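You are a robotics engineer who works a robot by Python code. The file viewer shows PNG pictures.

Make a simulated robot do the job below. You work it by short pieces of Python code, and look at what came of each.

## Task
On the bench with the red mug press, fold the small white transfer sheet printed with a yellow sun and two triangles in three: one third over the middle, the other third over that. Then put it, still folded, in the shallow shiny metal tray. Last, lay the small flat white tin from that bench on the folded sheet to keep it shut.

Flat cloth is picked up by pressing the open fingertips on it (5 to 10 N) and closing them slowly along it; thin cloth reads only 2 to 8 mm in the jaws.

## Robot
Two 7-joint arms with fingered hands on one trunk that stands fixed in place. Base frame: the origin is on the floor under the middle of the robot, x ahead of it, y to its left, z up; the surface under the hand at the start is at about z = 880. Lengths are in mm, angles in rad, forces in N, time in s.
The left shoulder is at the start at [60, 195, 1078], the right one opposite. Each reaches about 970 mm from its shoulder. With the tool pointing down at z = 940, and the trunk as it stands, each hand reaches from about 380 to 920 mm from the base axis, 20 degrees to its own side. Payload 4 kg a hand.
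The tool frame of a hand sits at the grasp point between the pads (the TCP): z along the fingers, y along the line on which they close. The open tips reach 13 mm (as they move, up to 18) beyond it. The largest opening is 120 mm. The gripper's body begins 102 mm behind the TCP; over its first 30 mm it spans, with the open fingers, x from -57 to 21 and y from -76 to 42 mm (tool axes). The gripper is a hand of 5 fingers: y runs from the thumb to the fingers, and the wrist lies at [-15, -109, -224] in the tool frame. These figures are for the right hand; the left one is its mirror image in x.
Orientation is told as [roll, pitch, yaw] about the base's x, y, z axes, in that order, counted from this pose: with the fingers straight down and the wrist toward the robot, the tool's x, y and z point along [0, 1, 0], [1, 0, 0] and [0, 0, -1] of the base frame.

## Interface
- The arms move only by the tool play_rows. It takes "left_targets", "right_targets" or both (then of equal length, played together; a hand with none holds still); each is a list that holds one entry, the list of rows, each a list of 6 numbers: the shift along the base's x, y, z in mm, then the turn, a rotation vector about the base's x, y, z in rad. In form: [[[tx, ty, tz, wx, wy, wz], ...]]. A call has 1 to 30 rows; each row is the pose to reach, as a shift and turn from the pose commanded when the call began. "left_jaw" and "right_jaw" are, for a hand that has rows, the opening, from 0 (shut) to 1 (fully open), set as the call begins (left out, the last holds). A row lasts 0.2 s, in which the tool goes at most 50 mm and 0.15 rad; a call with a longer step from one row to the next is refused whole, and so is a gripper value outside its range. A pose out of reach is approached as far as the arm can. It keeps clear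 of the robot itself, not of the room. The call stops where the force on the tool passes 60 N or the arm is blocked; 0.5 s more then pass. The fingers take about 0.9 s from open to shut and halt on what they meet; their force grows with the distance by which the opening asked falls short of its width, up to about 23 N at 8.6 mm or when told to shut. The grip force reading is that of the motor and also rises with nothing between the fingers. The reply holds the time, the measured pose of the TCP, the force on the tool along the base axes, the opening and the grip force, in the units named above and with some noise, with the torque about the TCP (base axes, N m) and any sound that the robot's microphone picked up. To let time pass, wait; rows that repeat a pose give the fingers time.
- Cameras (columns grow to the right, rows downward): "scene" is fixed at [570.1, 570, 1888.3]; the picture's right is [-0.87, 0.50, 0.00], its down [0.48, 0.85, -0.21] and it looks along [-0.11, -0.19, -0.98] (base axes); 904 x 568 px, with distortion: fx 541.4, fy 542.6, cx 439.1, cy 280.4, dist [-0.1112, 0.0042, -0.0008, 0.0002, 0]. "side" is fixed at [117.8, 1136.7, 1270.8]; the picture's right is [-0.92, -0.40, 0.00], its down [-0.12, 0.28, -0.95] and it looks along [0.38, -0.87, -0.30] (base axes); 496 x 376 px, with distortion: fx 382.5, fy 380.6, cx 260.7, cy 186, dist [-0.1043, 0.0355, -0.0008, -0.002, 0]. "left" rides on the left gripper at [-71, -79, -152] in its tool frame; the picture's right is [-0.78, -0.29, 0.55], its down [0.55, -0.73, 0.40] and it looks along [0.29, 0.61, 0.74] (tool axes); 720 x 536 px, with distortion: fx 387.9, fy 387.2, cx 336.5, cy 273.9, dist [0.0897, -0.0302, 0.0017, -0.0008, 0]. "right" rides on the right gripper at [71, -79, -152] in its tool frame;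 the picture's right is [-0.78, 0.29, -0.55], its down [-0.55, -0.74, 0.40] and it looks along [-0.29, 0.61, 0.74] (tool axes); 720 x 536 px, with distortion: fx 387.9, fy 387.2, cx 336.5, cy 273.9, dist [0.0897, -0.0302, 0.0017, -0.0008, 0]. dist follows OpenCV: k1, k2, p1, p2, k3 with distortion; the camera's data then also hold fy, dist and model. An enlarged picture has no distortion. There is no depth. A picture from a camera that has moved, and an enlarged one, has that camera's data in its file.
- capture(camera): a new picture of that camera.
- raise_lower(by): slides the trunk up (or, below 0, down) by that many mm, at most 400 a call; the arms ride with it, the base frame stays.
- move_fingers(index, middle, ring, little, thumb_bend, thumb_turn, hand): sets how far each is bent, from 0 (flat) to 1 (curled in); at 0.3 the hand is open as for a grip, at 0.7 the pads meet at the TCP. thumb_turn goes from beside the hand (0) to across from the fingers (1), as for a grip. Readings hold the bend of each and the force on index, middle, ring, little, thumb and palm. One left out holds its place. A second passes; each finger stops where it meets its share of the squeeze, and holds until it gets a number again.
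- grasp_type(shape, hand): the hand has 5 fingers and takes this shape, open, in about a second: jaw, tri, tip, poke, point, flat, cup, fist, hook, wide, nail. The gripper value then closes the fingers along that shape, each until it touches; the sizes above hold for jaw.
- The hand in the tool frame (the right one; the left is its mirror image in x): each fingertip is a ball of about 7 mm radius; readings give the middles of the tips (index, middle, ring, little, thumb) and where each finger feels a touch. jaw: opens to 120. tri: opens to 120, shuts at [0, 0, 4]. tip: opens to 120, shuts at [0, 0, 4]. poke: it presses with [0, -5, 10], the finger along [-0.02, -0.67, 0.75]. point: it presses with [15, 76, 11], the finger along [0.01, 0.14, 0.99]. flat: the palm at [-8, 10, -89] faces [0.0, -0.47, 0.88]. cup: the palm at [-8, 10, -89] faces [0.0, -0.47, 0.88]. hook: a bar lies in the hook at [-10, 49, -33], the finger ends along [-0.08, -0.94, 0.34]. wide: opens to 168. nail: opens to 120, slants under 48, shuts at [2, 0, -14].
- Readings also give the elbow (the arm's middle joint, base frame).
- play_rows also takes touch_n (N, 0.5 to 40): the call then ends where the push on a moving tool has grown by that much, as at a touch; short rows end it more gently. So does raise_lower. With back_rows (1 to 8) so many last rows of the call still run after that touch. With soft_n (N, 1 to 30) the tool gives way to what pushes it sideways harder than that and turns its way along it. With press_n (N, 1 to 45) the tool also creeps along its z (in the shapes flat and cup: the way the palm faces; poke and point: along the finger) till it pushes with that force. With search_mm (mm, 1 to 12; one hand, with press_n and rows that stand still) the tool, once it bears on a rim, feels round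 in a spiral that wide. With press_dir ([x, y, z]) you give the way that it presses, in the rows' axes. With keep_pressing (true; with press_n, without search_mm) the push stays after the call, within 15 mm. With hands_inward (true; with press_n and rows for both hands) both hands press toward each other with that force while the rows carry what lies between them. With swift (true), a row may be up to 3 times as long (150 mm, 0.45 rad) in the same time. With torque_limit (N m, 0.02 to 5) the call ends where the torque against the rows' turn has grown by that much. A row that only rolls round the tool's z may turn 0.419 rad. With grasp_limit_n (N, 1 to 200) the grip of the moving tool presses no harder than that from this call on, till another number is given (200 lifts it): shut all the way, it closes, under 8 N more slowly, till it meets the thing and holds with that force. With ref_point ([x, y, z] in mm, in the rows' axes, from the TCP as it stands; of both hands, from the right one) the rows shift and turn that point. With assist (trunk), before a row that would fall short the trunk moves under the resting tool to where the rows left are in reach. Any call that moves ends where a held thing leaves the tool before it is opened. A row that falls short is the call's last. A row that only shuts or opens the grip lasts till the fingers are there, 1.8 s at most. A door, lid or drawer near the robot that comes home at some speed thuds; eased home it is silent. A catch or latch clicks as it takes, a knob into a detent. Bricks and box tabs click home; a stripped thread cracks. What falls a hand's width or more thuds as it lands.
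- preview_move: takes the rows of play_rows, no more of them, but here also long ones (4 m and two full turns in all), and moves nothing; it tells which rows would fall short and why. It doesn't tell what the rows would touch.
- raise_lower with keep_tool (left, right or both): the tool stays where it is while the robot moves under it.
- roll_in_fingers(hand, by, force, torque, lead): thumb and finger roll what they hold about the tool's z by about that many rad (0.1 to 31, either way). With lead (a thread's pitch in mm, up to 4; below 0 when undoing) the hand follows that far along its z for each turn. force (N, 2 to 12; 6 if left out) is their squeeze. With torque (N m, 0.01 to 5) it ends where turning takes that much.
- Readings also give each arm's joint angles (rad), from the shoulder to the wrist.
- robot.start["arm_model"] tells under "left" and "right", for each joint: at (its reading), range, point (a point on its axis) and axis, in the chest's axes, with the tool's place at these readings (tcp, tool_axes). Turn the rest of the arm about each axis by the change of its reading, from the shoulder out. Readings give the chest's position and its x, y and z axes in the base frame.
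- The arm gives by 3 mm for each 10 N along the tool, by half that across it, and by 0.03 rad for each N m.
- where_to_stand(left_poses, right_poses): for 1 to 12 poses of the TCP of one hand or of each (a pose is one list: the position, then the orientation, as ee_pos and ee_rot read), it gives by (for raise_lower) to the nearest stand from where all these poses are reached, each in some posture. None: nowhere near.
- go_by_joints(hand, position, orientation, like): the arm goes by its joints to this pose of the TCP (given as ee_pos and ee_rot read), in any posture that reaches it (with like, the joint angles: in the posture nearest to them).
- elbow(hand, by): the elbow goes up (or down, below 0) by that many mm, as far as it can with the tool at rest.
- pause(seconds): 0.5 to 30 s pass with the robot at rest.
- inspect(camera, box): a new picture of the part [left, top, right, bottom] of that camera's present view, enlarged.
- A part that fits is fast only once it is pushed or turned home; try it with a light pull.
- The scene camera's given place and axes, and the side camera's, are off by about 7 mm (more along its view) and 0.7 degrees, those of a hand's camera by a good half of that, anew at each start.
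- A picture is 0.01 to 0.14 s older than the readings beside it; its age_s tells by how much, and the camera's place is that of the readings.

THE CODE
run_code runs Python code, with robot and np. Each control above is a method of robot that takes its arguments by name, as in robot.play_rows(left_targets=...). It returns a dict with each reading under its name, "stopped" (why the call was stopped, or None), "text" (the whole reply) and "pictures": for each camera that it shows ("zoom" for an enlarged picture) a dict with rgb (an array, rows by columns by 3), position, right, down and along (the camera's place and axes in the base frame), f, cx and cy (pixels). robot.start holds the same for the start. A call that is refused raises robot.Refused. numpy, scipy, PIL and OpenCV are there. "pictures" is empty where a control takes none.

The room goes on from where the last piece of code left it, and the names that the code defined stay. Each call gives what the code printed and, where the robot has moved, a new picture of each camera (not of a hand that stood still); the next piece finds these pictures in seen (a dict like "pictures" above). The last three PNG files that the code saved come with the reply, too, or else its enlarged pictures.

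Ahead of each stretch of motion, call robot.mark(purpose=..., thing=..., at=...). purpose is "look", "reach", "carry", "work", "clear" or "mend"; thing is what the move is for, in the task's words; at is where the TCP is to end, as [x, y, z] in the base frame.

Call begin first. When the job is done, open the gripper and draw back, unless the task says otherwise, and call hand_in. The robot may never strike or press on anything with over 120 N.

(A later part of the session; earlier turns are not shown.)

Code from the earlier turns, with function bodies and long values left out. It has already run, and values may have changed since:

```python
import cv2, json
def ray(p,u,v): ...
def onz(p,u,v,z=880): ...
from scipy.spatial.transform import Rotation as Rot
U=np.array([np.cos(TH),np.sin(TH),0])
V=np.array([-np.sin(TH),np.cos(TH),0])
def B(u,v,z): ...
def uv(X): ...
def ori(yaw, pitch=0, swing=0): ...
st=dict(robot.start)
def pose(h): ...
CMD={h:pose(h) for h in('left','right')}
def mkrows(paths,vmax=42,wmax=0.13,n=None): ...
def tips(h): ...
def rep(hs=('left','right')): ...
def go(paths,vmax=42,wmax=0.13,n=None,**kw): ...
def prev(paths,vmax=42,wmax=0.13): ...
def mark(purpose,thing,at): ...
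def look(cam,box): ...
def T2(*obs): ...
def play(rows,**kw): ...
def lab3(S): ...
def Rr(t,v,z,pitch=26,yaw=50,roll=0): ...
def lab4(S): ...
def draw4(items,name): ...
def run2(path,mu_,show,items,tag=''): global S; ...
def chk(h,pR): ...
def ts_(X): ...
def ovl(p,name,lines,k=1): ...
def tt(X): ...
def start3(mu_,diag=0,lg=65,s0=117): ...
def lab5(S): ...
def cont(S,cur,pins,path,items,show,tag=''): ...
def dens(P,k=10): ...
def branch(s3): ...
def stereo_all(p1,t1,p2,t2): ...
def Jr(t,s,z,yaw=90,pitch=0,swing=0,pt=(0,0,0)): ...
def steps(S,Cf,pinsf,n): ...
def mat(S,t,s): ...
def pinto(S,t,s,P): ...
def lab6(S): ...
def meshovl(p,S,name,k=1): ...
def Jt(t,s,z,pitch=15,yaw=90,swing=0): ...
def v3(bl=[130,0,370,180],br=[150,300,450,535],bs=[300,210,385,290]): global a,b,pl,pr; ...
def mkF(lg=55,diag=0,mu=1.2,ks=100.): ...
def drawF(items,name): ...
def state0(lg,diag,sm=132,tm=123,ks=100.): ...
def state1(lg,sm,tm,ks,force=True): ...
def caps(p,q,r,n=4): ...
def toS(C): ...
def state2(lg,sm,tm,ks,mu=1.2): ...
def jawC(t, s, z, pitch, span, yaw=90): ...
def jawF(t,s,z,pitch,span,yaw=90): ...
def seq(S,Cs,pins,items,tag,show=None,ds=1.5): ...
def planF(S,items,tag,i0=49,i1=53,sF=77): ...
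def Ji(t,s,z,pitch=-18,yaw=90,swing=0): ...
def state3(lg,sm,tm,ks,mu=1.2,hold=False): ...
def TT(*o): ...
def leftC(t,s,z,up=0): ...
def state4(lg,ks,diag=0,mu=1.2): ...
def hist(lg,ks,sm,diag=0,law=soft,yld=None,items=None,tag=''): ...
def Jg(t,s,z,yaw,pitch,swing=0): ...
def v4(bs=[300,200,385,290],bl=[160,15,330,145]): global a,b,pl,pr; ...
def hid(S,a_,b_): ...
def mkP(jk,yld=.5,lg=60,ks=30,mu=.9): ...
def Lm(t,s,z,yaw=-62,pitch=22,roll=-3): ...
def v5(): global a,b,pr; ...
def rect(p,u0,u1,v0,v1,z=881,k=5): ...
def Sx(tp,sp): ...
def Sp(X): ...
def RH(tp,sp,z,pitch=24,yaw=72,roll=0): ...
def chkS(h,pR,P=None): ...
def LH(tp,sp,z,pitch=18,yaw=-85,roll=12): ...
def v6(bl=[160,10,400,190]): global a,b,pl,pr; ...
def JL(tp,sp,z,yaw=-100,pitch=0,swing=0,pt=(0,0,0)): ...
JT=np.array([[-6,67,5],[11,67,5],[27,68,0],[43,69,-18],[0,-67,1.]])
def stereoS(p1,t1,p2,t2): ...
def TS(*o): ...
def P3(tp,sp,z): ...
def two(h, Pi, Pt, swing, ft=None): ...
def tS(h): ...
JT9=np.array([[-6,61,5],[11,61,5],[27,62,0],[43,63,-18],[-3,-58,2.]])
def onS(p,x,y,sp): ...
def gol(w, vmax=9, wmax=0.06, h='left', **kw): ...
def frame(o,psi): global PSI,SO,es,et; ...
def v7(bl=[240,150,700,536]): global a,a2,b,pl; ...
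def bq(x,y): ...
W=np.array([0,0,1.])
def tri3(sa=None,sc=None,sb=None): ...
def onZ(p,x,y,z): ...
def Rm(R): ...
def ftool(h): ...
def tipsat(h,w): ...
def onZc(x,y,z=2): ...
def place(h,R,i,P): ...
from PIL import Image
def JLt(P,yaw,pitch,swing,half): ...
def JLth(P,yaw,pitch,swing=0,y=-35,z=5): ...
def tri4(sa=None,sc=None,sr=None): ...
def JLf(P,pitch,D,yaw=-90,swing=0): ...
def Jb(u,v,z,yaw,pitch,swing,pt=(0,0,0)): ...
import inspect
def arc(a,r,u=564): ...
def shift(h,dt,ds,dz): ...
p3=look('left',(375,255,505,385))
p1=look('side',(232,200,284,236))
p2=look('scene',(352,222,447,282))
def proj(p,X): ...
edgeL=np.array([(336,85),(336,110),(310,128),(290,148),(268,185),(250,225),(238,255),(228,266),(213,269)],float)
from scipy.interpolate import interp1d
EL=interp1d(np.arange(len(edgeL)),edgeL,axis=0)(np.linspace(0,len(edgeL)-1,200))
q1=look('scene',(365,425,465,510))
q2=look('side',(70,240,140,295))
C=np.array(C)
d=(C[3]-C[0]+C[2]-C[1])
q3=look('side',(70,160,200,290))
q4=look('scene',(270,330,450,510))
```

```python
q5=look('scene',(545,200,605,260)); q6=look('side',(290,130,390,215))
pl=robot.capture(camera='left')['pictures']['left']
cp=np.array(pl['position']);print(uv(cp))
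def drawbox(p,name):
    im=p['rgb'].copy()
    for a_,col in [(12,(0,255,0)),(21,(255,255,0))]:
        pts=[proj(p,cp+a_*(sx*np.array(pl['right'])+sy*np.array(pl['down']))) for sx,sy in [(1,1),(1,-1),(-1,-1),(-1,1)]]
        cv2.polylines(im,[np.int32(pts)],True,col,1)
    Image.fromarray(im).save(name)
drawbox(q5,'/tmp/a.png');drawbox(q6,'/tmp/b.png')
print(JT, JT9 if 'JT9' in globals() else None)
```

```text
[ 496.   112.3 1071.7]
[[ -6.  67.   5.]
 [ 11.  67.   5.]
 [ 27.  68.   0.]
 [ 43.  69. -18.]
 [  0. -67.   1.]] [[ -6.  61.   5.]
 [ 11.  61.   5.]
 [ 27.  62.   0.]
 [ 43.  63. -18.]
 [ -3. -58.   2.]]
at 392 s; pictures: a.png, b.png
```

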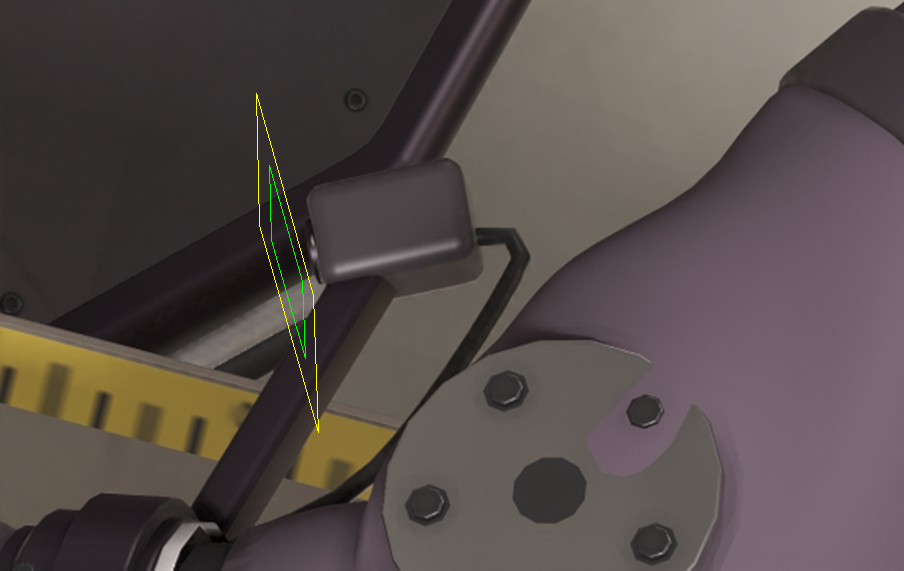

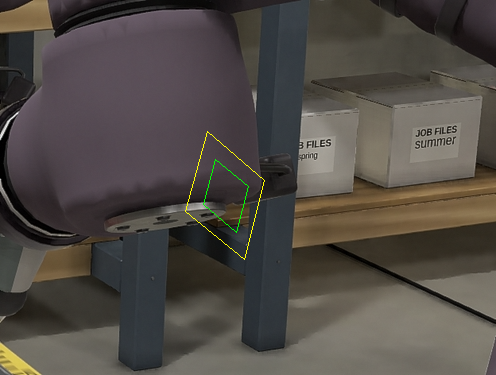

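```python
RT=ori(4.5,2.8,-9)
print('tool axes in uvz',[np.round([RT[:,i]@U,RT[:,i]@V,RT[2,i]],3).tolist() for i in range(3)])
camT=np.array([-71,-79,-152.])
for sw in (9,-9):
    R=ori(4.5,2.8,sw); print(sw,'cam',uv(B(943,-13,892)+R@camT),'wrist',uv(B(943,-13,892)+R@np.array([15,-109,-224.])))
```

```text
tool axes in uvz [[-0.07, 0.985, -0.156], [0.996, 0.078, 0.049], [0.06, -0.152, -0.987]]
9 cam [ 864.9 -113.3 1027. ] wrist [ 825.2  -42.6 1110. ]
-9 cam [ 860.1  -66.  1049.2] wrist [ 819.9   27.3 1105.3]
at 392 s; pictures: none, as the robot has not moved
```

```python
RT=ori(4,2.8,-10)
wL=[(B(680,35,1000),ori(-60,18,-3)),(B(835,48,990),ori(-20,7,-8)),(B(925,10,955),ori(1,3,-10)),(B(943,-12,925),RT)]
prev({'left':wL},vmax=36,wmax=0.12)
rows=mkrows({'left':wL},36,0.12)['left']
for a in rows:
    R=Rot.from_rotvec(a[3:]).as_matrix()@CMD['left'][1]; p=CMD['left'][0]+a[:3]
    print(uv(p),'cam',uv(p+R@camT),'idx',uv(p+R@np.array([-24,75,-30.])))
prev({'left':wL+[(B(943,-12,891),RT)]},vmax=42,wmax=0.14)
print(st.get('right_still pressing with'))
```

```text
17 every row is in reach
left fingertips at the last pose, as now bent (base frame): [[689.0, 666.0, 921.0], [676.0, 677.0, 918.0], [664.0, 688.0, 920.0], [651.0, 702.0, 932.0], [665.0, 648.0, 919.0]]
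[583.4 -18.6 978. ] cam [ 498.8  112.9 1077.7] idx [ 565.4  -73.9 1039. ]
[600.4  -5.8 983.8] cam [ 508.3  116.5 1088.4] idx [ 587.   -64.  1043.4]
[625.9  11.9 991.7] cam [ 524.2  119.8 1103. ] idx [ 620.1  -49.6 1049. ]
[651.5  26.1 997.4] cam [ 541.9  118.8 1114.9] idx [ 653.7  -37.6 1052.7]
[ 677.    34.5 1000. ] cam [ 561.5  111.6 1122.9] idx [ 687.5  -30.1 1053.1]
[702.2  38.2 999.8] cam [ 582.8   99.6 1127.7] idx [ 721.1  -26.  1050.9]
[726.8  41.4 999. ] cam [ 605.8   87.5 1131.7] idx [ 754.2  -21.2 1048.3]
[751.   44.  997.7] cam [ 630.4   75.5 1135. ] idx [ 786.7  -15.7 1045.3]
[775.3  46.  996. ] cam [ 656.7   63.6 1137.4] idx [ 818.9   -9.7 1041.8]
[800.   47.3 993.7] cam [ 684.9   51.7 1139. ] idx [ 850.9   -3.4 1037.9]
[825.6  48.  991.1] cam [ 715.    39.7 1139.6] idx [ 883.     3.2 1033.6]
[852.1  45.9 987.1] cam [ 746.9   25.7 1138.5] idx [ 915.1    7.9 1028.1]
[878.4  37.2 979.6] cam [ 779.8    6.8 1133.7] idx [ 946.2    6.7 1019.2]
[905.5  23.3 967.8] cam [ 814.3  -16.2 1124.4] idx [ 977.2    0.8 1006.1]
[929.3   6.2 950.5] cam [ 843.5  -40.  1108.2] idx [1003.  -10.  988.]
[939.1  -5.9 933.8] cam [ 854.9  -54.5 1091.7] idx [1013.3  -19.9  971.2]
[943. -12. 925.] cam [ 859.4  -61.5 1083. ] idx [1017.4  -25.3  962.3]
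16 every row is in reach
left fingertips at the last pose, as now bent (base frame): [[689.0, 666.0, 887.0], [676.0, 677.0, 884.0], [664.0, 688.0, 886.0], [651.0, 702.0, 898.0], [665.0, 648.0, 885.0]]
7
at 392 s; pictures: scene, side
```

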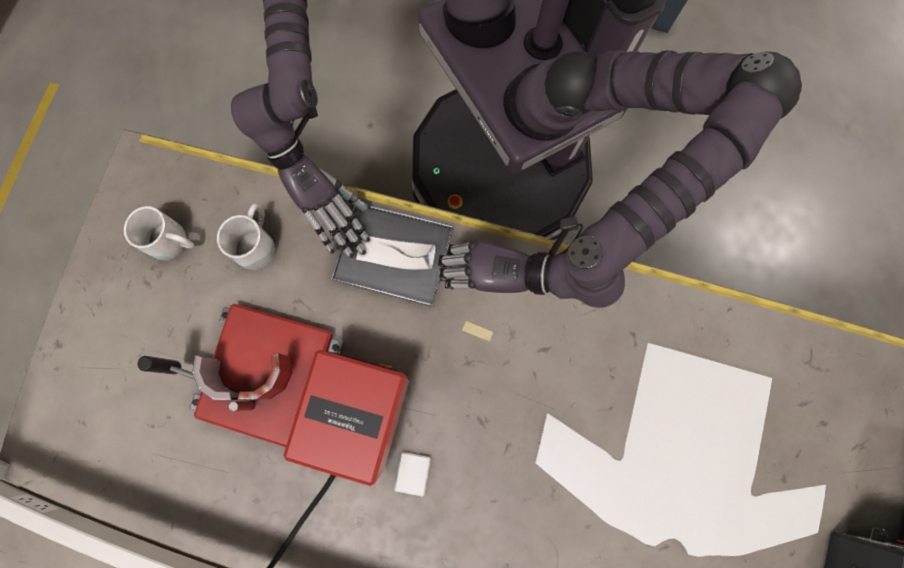

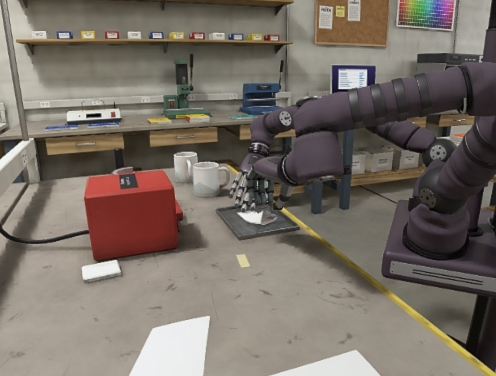

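```python
mark('reach','small flat white tin',wL[-1][0])
r=go({'left':wL},vmax=36,wmax=0.12,left_jaw=0.78)
rep(); print(st['left_fingertips']); print(tS('right'))
q1=look('scene',(365,420,475,510)); Image.fromarray(q1['rgb']).save('/tmp/a.png')
q2=look('side',(55,150,215,295)); Image.fromarray(q2['rgb']).save('/tmp/b.png')
```

```text
t 396.0 stopped None
left uvz [941.7  -8.7 923.5] rot [-0.169, -0.036, 0.852] F [-0.6 -0.6  0.4] open 91.2 ff [0.0, 0.0, 0.0, 0.1, 0.1, 0.0]
   tips [[995.9, -12.3, 921.5], [995.6, 5.3, 918.0], [993.8, 22.3, 921.3], [995.2, 39.0, 932.8], [888.0, -13.2, 918.4]]
right uvz [ 513.1 -324.5  865.4] rot [-0.199, -0.03, 1.88] F [0.1 0.9 7.2] open 0.0 ff [0.1, 0.1, 0.0, 0.0, 0.1, 0.0]
   tips [[551.7, -213.0, 891.5], [577.2, -213.9, 891.1], [591.8, -232.3, 899.8], [597.0, -265.1, 917.8], [498.4, -233.2, 910.8]]
[[-6.4, 53.8, 5.1], [11.5, 54.5, 5.6], [27.8, 54.0, -0.5], [42.2, 56.9, -14.6], [-0.4, -54.0, 3.3]]
[[15.7, 16.0, 11.5], [41.2, 15.1, 11.1], [55.8, -3.3, 19.8], [61.0, -36.1, 37.8], [-37.6, -4.2, 30.8]]
at 396 s; pictures: scene, left, side, a.png, b.png
```

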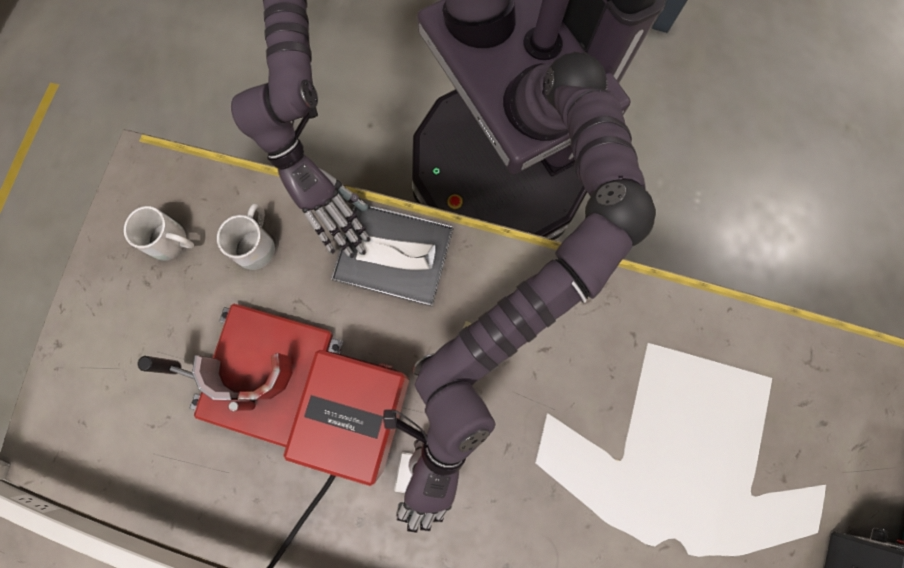

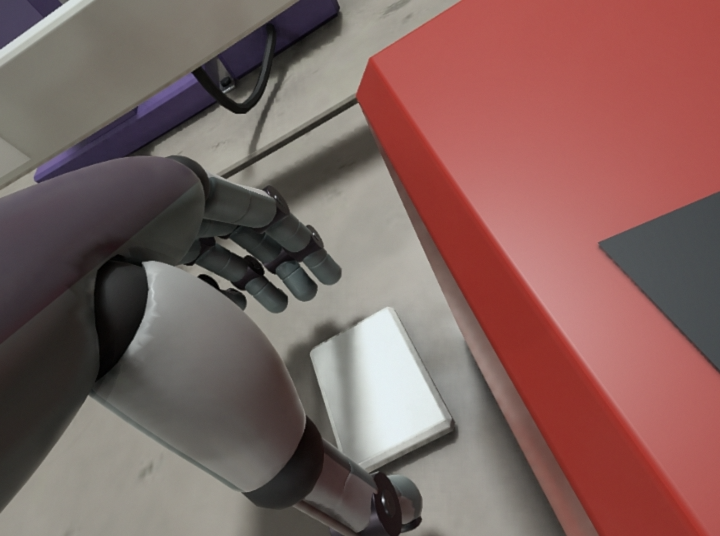

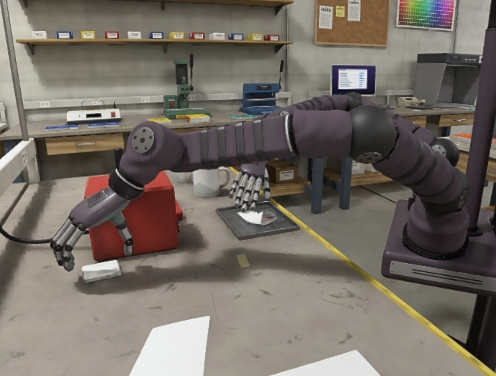

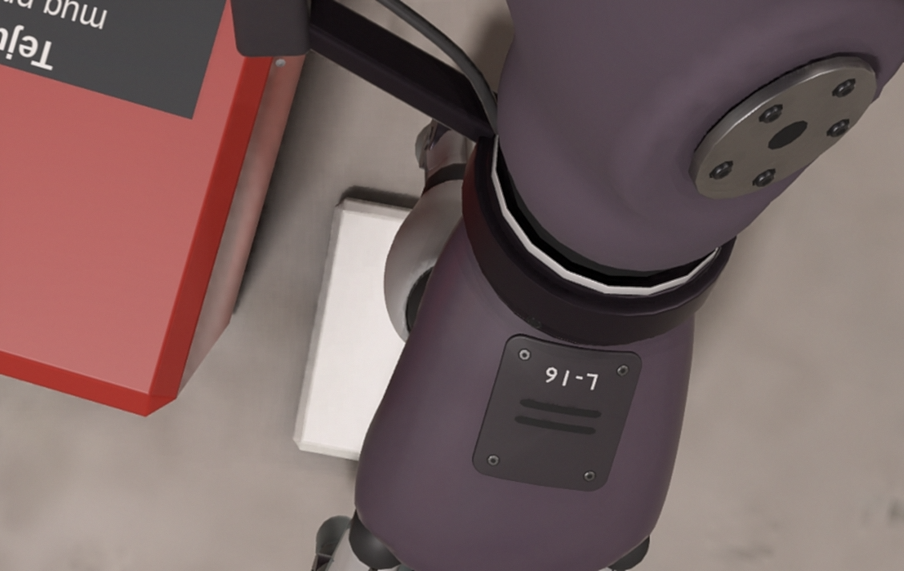

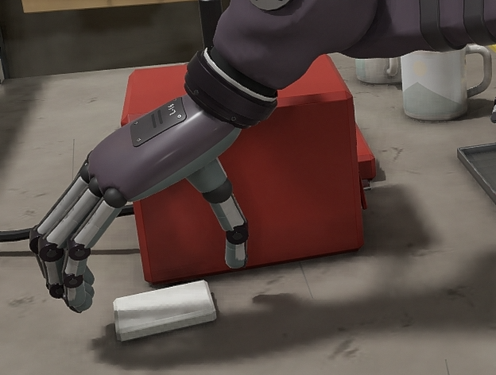

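```python
q3=look('left',(285,290,485,490)); Image.fromarray(q3['rgb']).save('/tmp/a.png')
pl=seen['left']; print(uv(np.array(pl['position'])))
q7=look('left',(300,0,720,400)); Image.fromarray(q7['rgb']).save('/tmp/b.png')
```

```text
[ 860.4  -59.3 1081.7]
at 396 s; pictures: a.png, b.png
```

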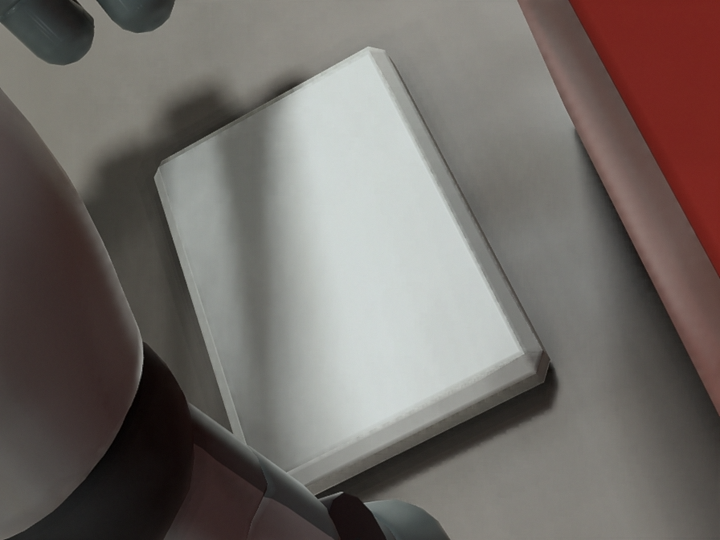

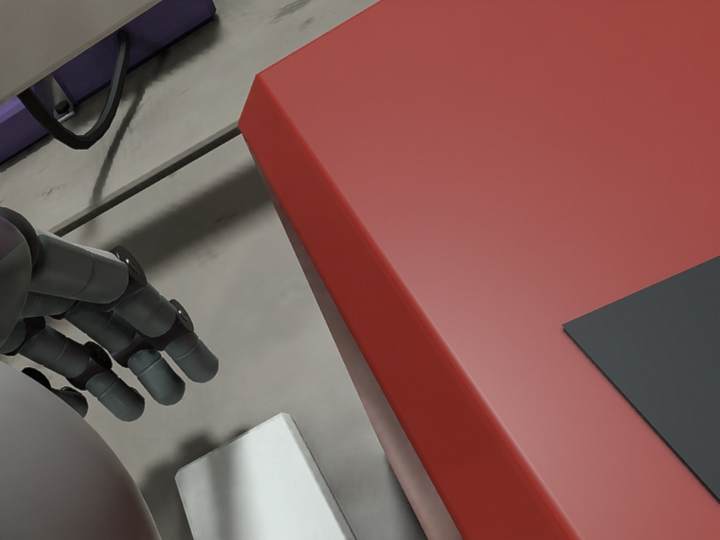

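```python
for z in (889,892,895):
    c=np.array([uv(onz(q3,x,y,z)) for x,y in [(524,352),(367,47),(161,166)]]); print(z,c.tolist(),'centre',(c[0]+c[2])/2,np.linalg.norm(c[0]-c[1]).round(1),np.linalg.norm(c[1]-c[2]).round(1))
print('near-right top',T2((q3,524,352),(q1,344,208)),'far-right',T2((q3,367,47),(q1,304,437)))
print('box top corner',T2((q7,257,76),(q1,149,399)),'label corner',T2((q7,563,327),(q1,193,118)))
```

```text
889 [[914.3596759180781, -38.47634137648306, 889.0], [982.7608057938821, -31.72244023851249, 889.0], [976.7561441481288, 19.58601362423796, 889.0]] centre [945.6  -9.4 889. ] 68.7 51.7
892 [[913.5197359403362, -38.79983707269919, 892.0], [980.8559805560084, -32.1510822939083, 892.0], [974.9448009286114, 18.358589204606435, 892.0]] centre [944.2 -10.2 892. ] 67.7 50.9
895 [[912.6797959625943, -39.12333276891526, 895.0], [978.9511553181345, -32.57972434930405, 895.0], [973.1334577090938, 17.13116478497475, 895.0]] centre [942.9 -11.  895. ] 66.6 50.1
near-right top (array([912.5, -38.7, 894.4]), [0.5, 0.5]) far-right (array([974.6, -32.6, 901.2]), [0.9, 0.9])
box top corner (array([ 952.4,  -67.9, 1035.7]), [1.1, 1.1]) label corner (array([ 884.8,  -76.2, 1038.7]), [1.3, 1.3])
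at 396 s; pictures: none, as the robot has not moved
```

```python
wL=[(B(944,-15,908),RT),(B(944,-15.5,890),RT)]
mark('reach','small flat white tin',wL[-1][0])
r=go({'left':wL},vmax=5,wmax=0.06,touch_n=2.5)
rep(); print(st['left_fingertips']); print(r['text'][:600])
q3=look('left',(255,240,505,480)); Image.fromarray(q3['rgb']).save('/tmp/a.png')
q2=look('side',(50,220,150,300)); Image.fromarray(q2['rgb']).save('/tmp/b.png')
```

```text
STOP: stopped in row 10 (left hand): the force on the tool changed by as much as was asked; the commanded pose now lies on the row's line, as far along as the tool got
t 398.6 stopped stopped in row 10 (left hand): the force on the tool changed by as much as was asked; the commanded pose now lies on the row's line, as far along as the tool got
left uvz [943.2 -14.1 894.6] rot [-0.171, -0.034, 0.85] F [0.1 0.2 2. ] open 95.2 ff [0.0, 0.0, 0.0, 0.0, 2.4, 0.0]
   tips [[997.5, -17.8, 892.5], [997.1, -0.2, 889.0], [995.4, 16.8, 892.2], [996.9, 33.6, 903.7], [888.2, -18.3, 888.3]]
right uvz [ 513.1 -324.6  865.3] rot [-0.197, -0.03, 1.88] F [-0.1  1.2  7.6] open 0.0 ff [0.0, 0.0, 0.1, 0.0, 0.0, 0.0]
   tips [[551.8, -213.2, 891.5], [577.2, -214.0, 891.0], [591.9, -232.4, 899.7], [597.1, -265.3, 917.6], [498.5, -233.4, 910.9]]
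[[-6.4, 53.8, 5.1], [11.5, 54.5, 5.6], [27.8, 54.0, -0.5], [42.2, 56.9, -14.6], [0.1, -55.4, 4.5]]
time: 398.6
left_ee_pos: [676.9, 657.0, 894.6]
left_ee_rot: [-0.171, -0.034, 0.85]
left_wrist_force: [-0.1, 0.2, 2.0]
left_torque: [-0.09, 0.09, 0.0]
left_opening: 95.2
left_gripper_force: 0.0
left_shape: jaw
left_bend: [0.39, 0.39, 0.39, 0.39, 0.38, 0.99]
left_finger forces: [0.0, 0.0, 0.0, 0.0, 2.4, 0.0]
left_fingertips: [[-6.4, 53.8, 5.1], [11.5, 54.5, 5.6], [27.8, 54.0, -0.5], [42.2, 56.9, -14.6], [0.1, -55.4, 4.5]]
left_touch: [-, -, -, -, [4.9, -59.7, 11.2]]
left_joint angles: [-2.004, -0.862, -2.04, 1.267, -1.595, 0.859, 1.072]
left_elbow: [207.6, 494.8, 1121.5]
right_ee_pos: [592.4, 13
at 399 s; pictures: scene, left, side, a.png, b.png
```

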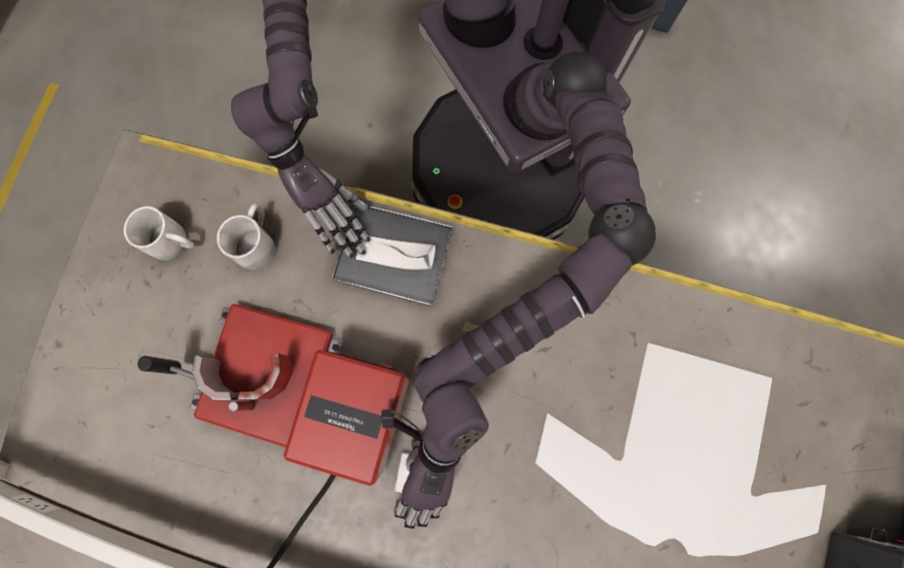

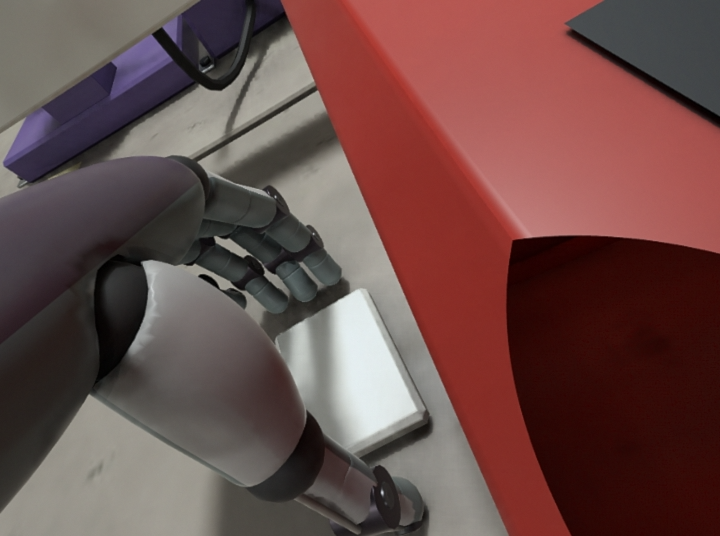

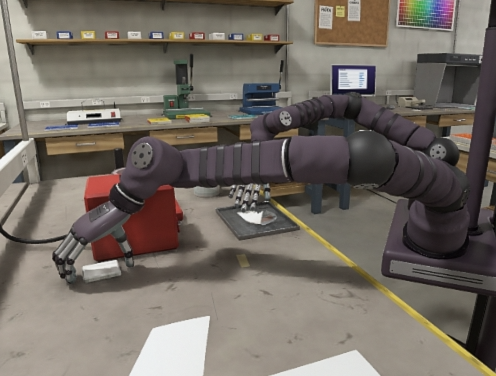

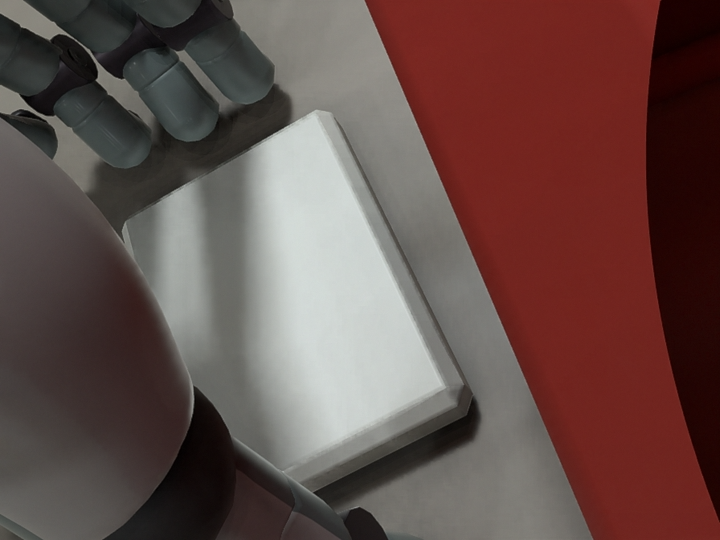

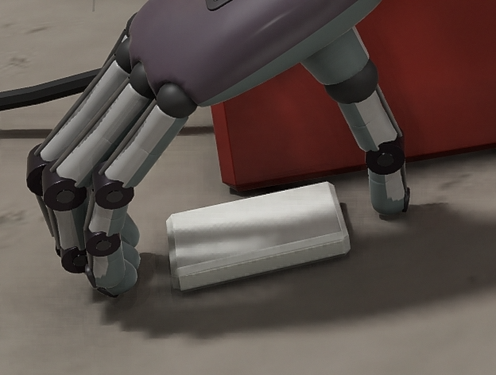

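```python
p,R=CMD['left']
w=[(p+np.array([0,0,-0.3]),Rot.from_rotvec(np.radians(0.6)*V).as_matrix()@R)]
rows=mkrows({'left':w},5,0.06,n=3)['left']; rows=np.vstack([rows,rows[-1:],rows[-1:],rows[-1:]])
print(rows[-1])
mark('reach','small flat white tin',w[0][0])
r=play({'left':rows},left_jaw=0.0,grasp_limit_n=10)
rep(); print(st['left_fingertips'],r.get('left_touch'),st['left_gripper_force'],st['left_bend'])
q3=look('left',(255,240,505,480)); Image.fromarray(q3['rgb']).save('/tmp/a.png')
q2=look('side',(50,220,150,300)); Image.fromarray(q2['rgb']).save('/tmp/b.png')
```

```text
[ 0.   0.  -0.3 -0.   0.  -0. ]
t 400.5 stopped None
left uvz [943.6 -13.8 894.9] rot [-0.17, -0.029, 0.85] F [-0.1  0.3  1.4] open 61.7 ff [4.9, 2.8, 2.0, 0.0, 12.2, 0.1]
   tips [[982.0, -18.1, 891.3], [980.5, -1.9, 889.0], [977.9, 16.0, 891.2], [974.7, 33.1, 903.4], [900.7, -17.9, 890.2]]
right uvz [ 513.  -324.9  865.4] rot [-0.197, -0.03, 1.88] F [-0.6  0.2  7.9] open 0.0 ff [0.0, 0.0, 0.0, 0.0, 0.0, 0.0]
   tips [[551.6, -213.5, 891.6], [577.1, -214.3, 891.1], [591.7, -232.7, 899.8], [597.0, -265.5, 917.7], [498.4, -233.7, 911.0]]
[[-5.9, 37.9, 5.8], [10.5, 37.4, 5.3], [27.9, 36.0, 0.0], [42.9, 34.3, -15.0], [-0.7, -43.2, 3.6]] [[-6.3, 33.8, 5.0], [10.7, 31.7, 5.1], [27.3, 31.0, 0.1], None, [0.6, -39.7, 5.8]] 10.3 [0.5, 0.5, 0.51, 0.53, 0.48, 0.99]
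at 400 s; pictures: scene, left, side, a.png, b.png
```

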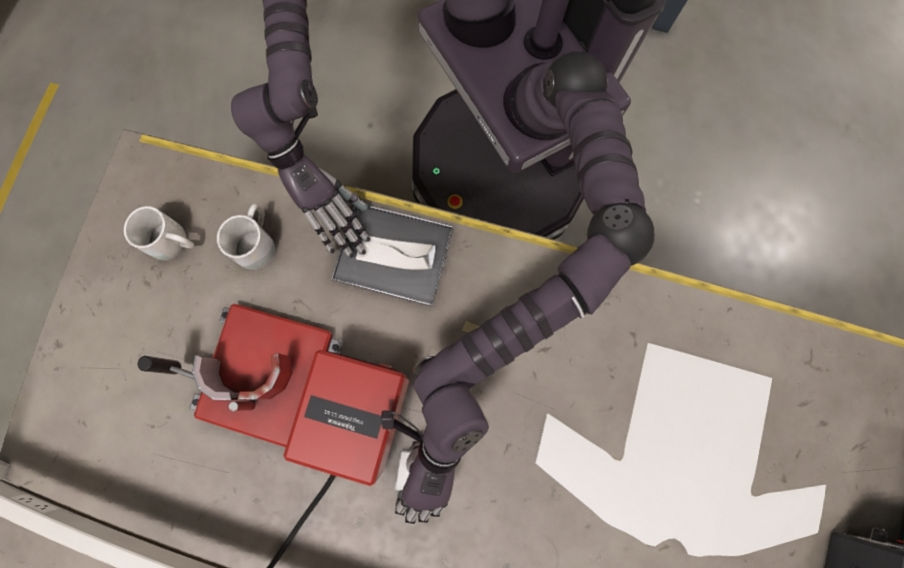

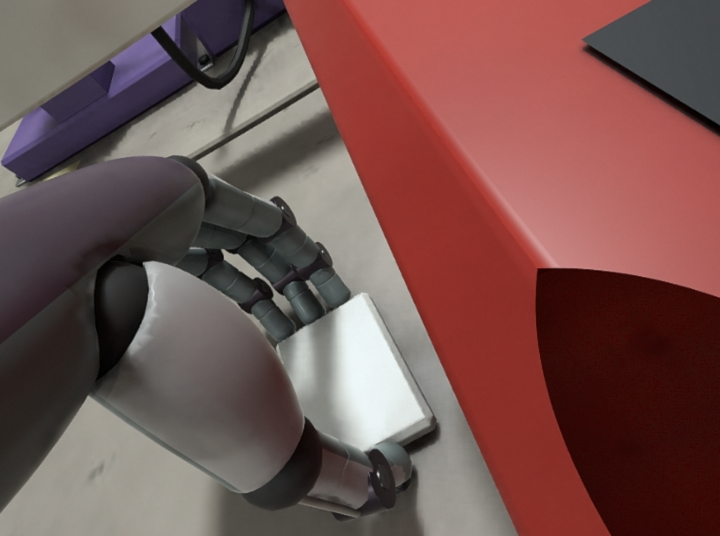

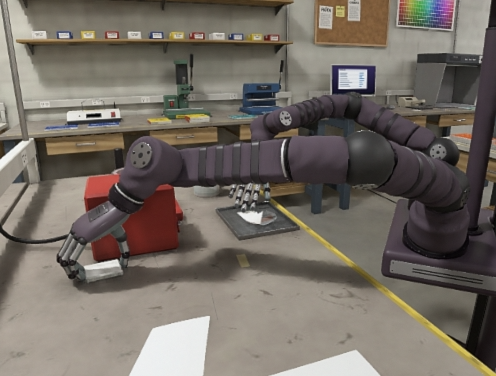

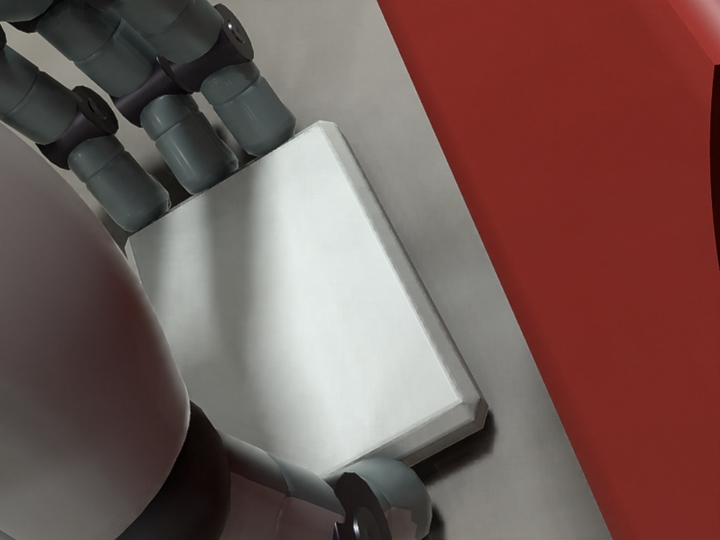

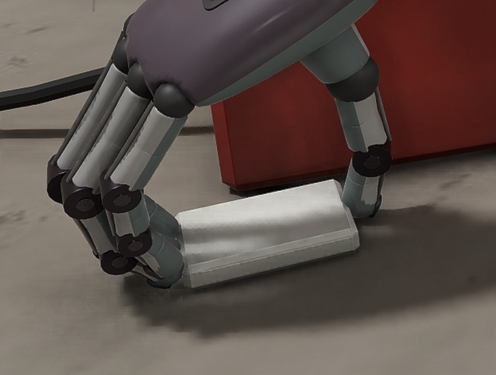

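```python
c=np.array([onz(q3,x,y,893.5) for x,y in [(461,401),(319,121),(130,235)]]); print([uv(x).tolist() for x in c])
cen=(c[0]+c[2])/2; a=(c[1]-c[0]); a/=np.linalg.norm(a); print('centre',uv(cen),'yaw',np.degrees(np.arctan2(a@V,a@U)))
pG,RG=pose('left')
TINc=RG.T@(np.array([cen[0],cen[1],880.7])-pG)   # bottom centre in tool frame
TINR=RG.T@np.c_[a,np.cross(W,a),W]
print(TINc,TINR.round(3))
q1=look('scene',(380,470,465,540)); Image.fromarray(q1['rgb']).save('/tmp/a.png')
q2=look('side',(45,228,115,290)); Image.fromarray(q2['rgb']).save('/tmp/b.png')
```

```text
[[911.8149627165873, -38.43665920333036, 893.5], [979.2895255386273, -30.365475386036522, 893.5], [972.6938651749921, 20.4956699756794, 893.5]]
centre [942.3  -9.  893.5] yaw 6.821205828418844
[ 7.2 -1.5 13.1] [[ 0.1  1.  -0.2]
 [ 1.  -0.1  0. ]
 [ 0.  -0.2 -1. ]]
at 400 s; pictures: a.png, b.png
```

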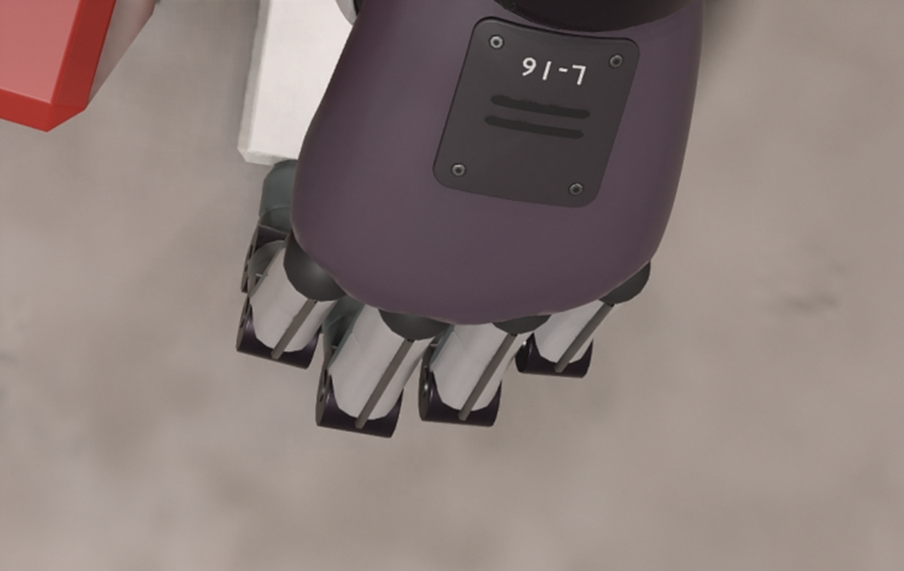

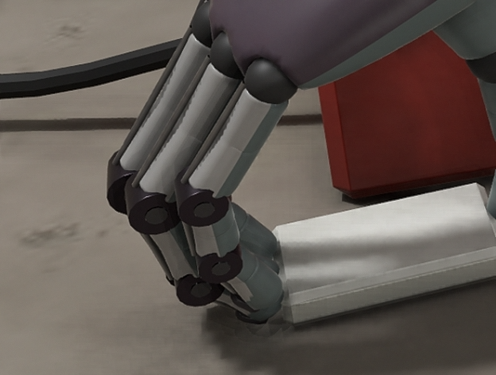

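```python
K={}
for n,a_,b_ in [('ringPIP',(497,402),(152,214)),('littlePIP',(589,358),(204,210)),('midPIP',(399,412),(124,190))]:
    X,e=T2((q1,*a_),(q2,*b_)); print(n,X,e); K[n]=X
for n,x,y,z in [('idxPIP outer',275,360,925),('midPIP outer',357,432,925),('ringPIP outer',458,424,928),('idxDIP outer',250,292,903)]: print(n,uv(onz(q1,x,y,z)))
def onv(p,x,y,v):
    o,d=ray(p,x,y); return uv(o+d*(v-o@V)/(d@V))
print('ringDIP',onv(q2,198,290,28),'littleDIP',onv(q2,222,269,45))
print(tips('left'))
pr=robot.capture(camera='scene'); p2=look('scene',(300,170,456,290)); Image.fromarray(p2['rgb']).save('/tmp/a.png')
p1=look('side',(215,160,295,240)); Image.fromarray(p1['rgb']).save('/tmp/b.png')
```

```text
ringPIP [1001.8   35.3  935.3] [0.1, 0.1]
littlePIP [986.   51.7 942. ] [0.7, 0.7]
midPIP [1010.5   15.6  935.1] [1.2, 1.2]
idxPIP outer [1008.4  -13.3  925. ]
midPIP outer [1017.8    7.9  925. ]
ringPIP outer [1009.8   28.6  928. ]
idxDIP outer [1001.  -23.  903.]
ringDIP [994.3  28.  902.9] littleDIP [984.2  45.  917.7]
[[982.  -18.1 891.3]
 [980.5  -1.9 889. ]
 [977.9  16.  891.2]
 [974.7  33.1 903.4]
 [900.7 -17.9 890.2]]
at 400 s; pictures: a.png, b.png
```

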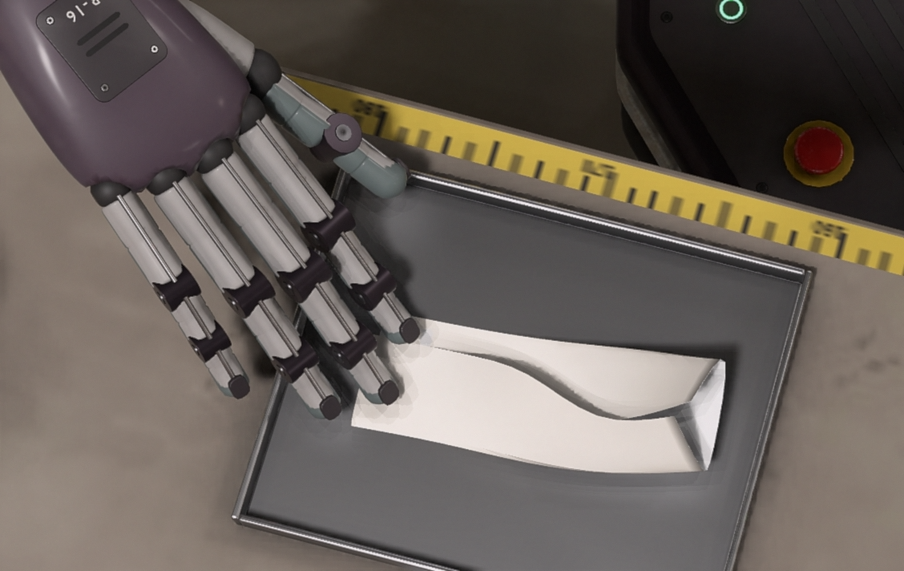

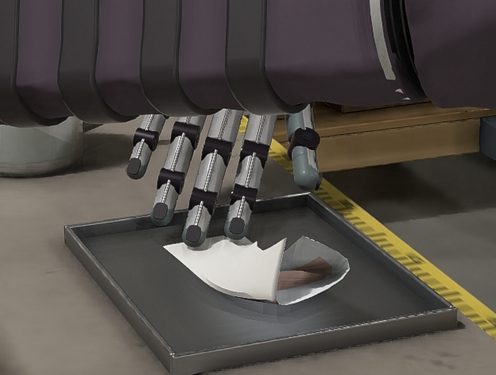

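```python
def tinpose(u,v,z,yaw,tilt=0):
    a=np.cos(np.radians(yaw))*U+np.sin(np.radians(yaw))*V; b=np.cross(W,a)
    Rt=Rot.from_rotvec(np.radians(tilt)*b).as_matrix()@np.c_[a,b,W]
    R=Rt@TINR.T
    return (B(u,v,z)-R@TINc,R)
def tinP(t,s,z,yaw=-85.5,tilt=0): return tinpose(536+t,-229+s,880+z,yaw,tilt)
wL=[tinpose(941,-6,905,6.8),tinpose(920,14,945,2),tinpose(830,48,968,-18),tinpose(695,15,970,-55),tinpose(600,-100,962,-80),tinP(37,85,60)]
for w in wL: print(uv(w[0]))
prev({'left':wL},vmax=32,wmax=0.11)
rows=mkrows({'left':wL},32,0.11)['left']
for a in rows:
    R=Rot.from_rotvec(a[3:]).as_matrix()@CMD['left'][1]; p=CMD['left'][0]+a[:3]
    print(uv(p),'cam',uv(p+R@camT),'kn',uv(p+R@np.array([-20,75,-40.])),uv(p+R@np.array([50,70,-40.])))
prev({'left':wL+[tinP(25,87,2)]},vmax=42,wmax=0.14)
```

```text
[942.4 -10.8 919.2]
[921.    9.1 959.2]
[829.2  43.  982.2]
[691.4  11.5 984.2]
[ 595.3 -101.6  976.2]
[ 568.1 -145.2  954.2]
21 every row is in reach
left fingertips at the last pose, as now bent (base frame): [[528.0, 269.0, 951.0], [539.0, 281.0, 948.0], [550.0, 295.0, 950.0], [561.0, 308.0, 963.0], [473.0, 328.0, 948.0]]
[943.1 -13.3 904.4] cam [ 862.8  -62.8 1064.1] kn [1017.6  -21.4  949.2] [1008.5   47.1  937.2]
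[941.7  -9.5 924.3] cam [ 860.9  -58.9 1083.8] kn [1016.1  -17.8  969.3] [1007.1   50.7  957.3]
[930.1   2.2 949.8] cam [ 847.2  -43.5 1109.2] kn [1004.1   -9.5  994.7] [998.2  59.4 982.7]
[908.7  16.3 965.6] cam [ 822.3  -22.3 1125. ] kn [ 981.4   -1.4 1010.5] [981.3  67.7 998.5]
[882.5  29.1 974.3] cam [ 792.7   -1.  1133.7] kn [ 953.1    4.4 1019.2] [ 959.7   73.2 1007.2]
[854.8  39.  979.8] cam [ 762.4   18.3 1139.3] kn [ 922.5    7.  1024.8] [ 936.2   74.8 1012.8]
[828.5  43.  982.2] cam [ 734.4   32.2 1141.7] kn [ 892.5    4.2 1027.2] [ 913.2   70.2 1015.2]
[804.4  42.  982.8] cam [ 709.7   41.  1142.3] kn [ 864.    -3.3 1027.8] [ 891.5   60.1 1015.8]
[781.6  39.1 983.3] cam [ 687.4   48.  1142.8] kn [ 836.1  -12.3 1028.3] [ 870.1   48.  1016.3]
[759.7  34.5 983.7] cam [ 666.9   53.3 1143.2] kn [ 808.5  -22.2 1028.7] [ 848.6   34.1 1016.7]
[738.1  28.4 984. ] cam [ 647.8   56.8 1143.4] kn [ 780.8  -33.1 1028.9] [ 826.6   18.7 1017. ]
[716.5  21.1 984.1] cam [ 629.7   58.8 1143.6] kn [ 752.5  -44.5 1029.1] [ 803.4    2.2 1017.1]
[694.3  12.7 984.2] cam [ 611.9   59.2 1143.7] kn [ 723.2  -56.4 1029.2] [ 778.8  -15.2 1017.2]
[671.9  -1.4 983.9] cam [ 594.8   53.6 1143.3] kn [ 693.4  -73.1 1028.8] [ 752.9  -38.  1016.9]
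[651.  -23.5 982.9] cam [ 579.7   38.8 1142.3] kn [ 665.3  -96.9 1027.8] [ 728.1  -67.9 1015.9]
[632.5 -47.7 981.4] cam [ 566.8   20.5 1140.9] kn [ 640.4 -122.1 1026.4] [ 705.4  -98.5 1014.4]
[615.1 -72.6 979.4] cam [ 554.9    0.4 1138.9] kn [ 617.2 -147.5 1024.4] [ 683.9 -129.  1012.4]
[598.  -97.7 976.7] cam [ 543.2  -20.6 1136.2] kn [ 594.8 -172.5 1021.7] [ 662.6 -158.9 1009.7]
[ 581.8 -122.   968.6] cam [ 531.8  -41.7 1128. ] kn [ 574.1 -196.5 1013.5] [ 642.5 -187.  1001.6]
[ 572.5 -137.5  959.1] cam [ 525.1  -55.6 1118.6] kn [ 562.4 -211.6 1004.1] [ 631.2 -204.3  992.1]
[ 568.1 -145.2  954.2] cam [ 521.9  -62.6 1113.7] kn [ 557.  -219.2  999.2] [ 625.8 -212.9  987.2]
18 every row is in reach
left fingertips at the last pose, as now bent (base frame): [[518.0, 261.0, 893.0], [529.0, 274.0, 890.0], [540.0, 288.0, 892.0], [551.0, 301.0, 905.0], [463.0, 321.0, 890.0]]
at 400 s; pictures: scene, side
```

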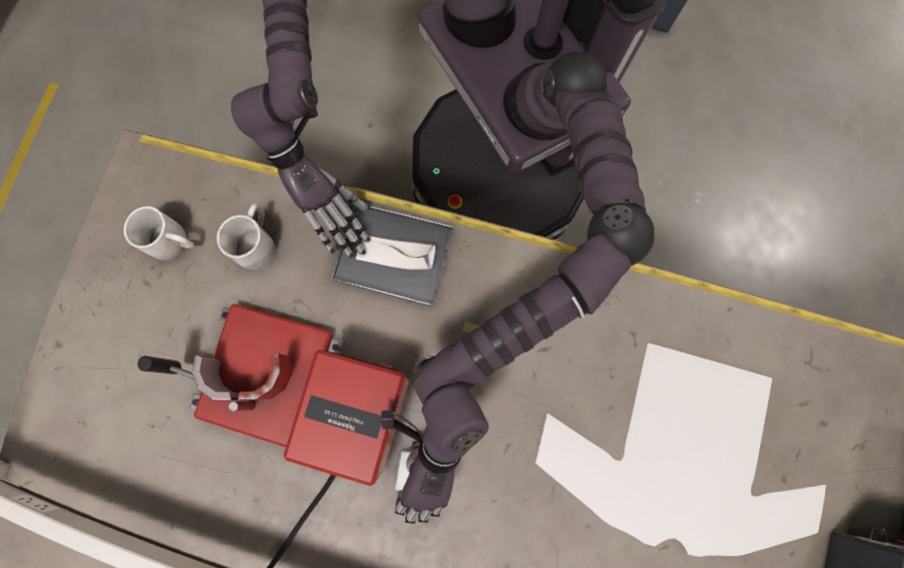

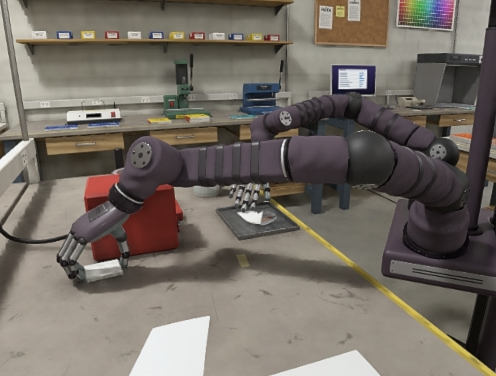

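```python
wL=[tinpose(941,-6,905,6.8),tinpose(920,14,945,2),tinpose(825,50,968,-18),tinpose(682,22,970,-55),tinpose(596,-100,963,-80),tinP(37,86,62)]
mark('carry','small flat white tin',wL[-1][0])
r=go({'left':wL},vmax=29,wmax=0.10)
rep(); print(st['left_fingertips'],r.get('left_touch'),st['left_gripper_force']); print(tS('left'));print(tS('right'))
p2=look('scene',(332,200,462,300)); Image.fromarray(p2['rgb']).save('/tmp/a.png')
p1=look('side',(215,175,295,240)); Image.fromarray(p1['rgb']).save('/tmp/b.png')
p3=look('left',(255,240,545,530)); Image.fromarray(p3['rgb']).save('/tmp/c.png')
```

```text
t 405.7 stopped None
left uvz [ 568.9 -145.2  956.7] rot [-0.174, -0.036, -0.758] F [ 0.2 -0.9 -0.3] open 61.5 ff [6.2, 3.7, 1.9, 0.1, 11.7, 0.0]
   tips [[563.1, -183.4, 953.4], [579.5, -182.5, 951.3], [596.1, -181.7, 953.3], [614.6, -177.9, 965.3], [566.0, -102.6, 951.5]]
right uvz [ 511.7 -325.4  864.5] rot [-0.197, -0.028, 1.88] F [0.8 0.4 6.4] open 0.0 ff [0.0, 0.1, 0.1, 0.1, 0.0, 0.1]
   tips [[550.3, -213.9, 890.4], [575.8, -214.7, 889.9], [590.4, -233.2, 898.6], [595.7, -265.9, 916.6], [497.1, -234.1, 909.9]]
[[-5.9, 37.9, 5.8], [10.6, 37.4, 5.0], [26.6, 37.1, 0.1], [42.9, 34.3, -15.0], [-1.0, -42.8, 3.9]] [[-5.7, 32.7, 4.3], [10.6, 32.9, 5.0], [27.4, 31.2, -0.6], None, [-1.0, -37.3, 3.3]] 9.4
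[[27.1, 45.6, 73.4], [43.5, 46.5, 71.3], [60.1, 47.3, 73.3], [78.6, 51.1, 85.3], [30.0, 126.4, 71.5]]
[[14.3, 15.1, 10.4], [39.8, 14.3, 9.9], [54.4, -4.2, 18.6], [59.7, -36.9, 36.6], [-38.9, -5.1, 29.9]]
at 406 s; pictures: scene, left, side, a.png, b.png, c.png
```

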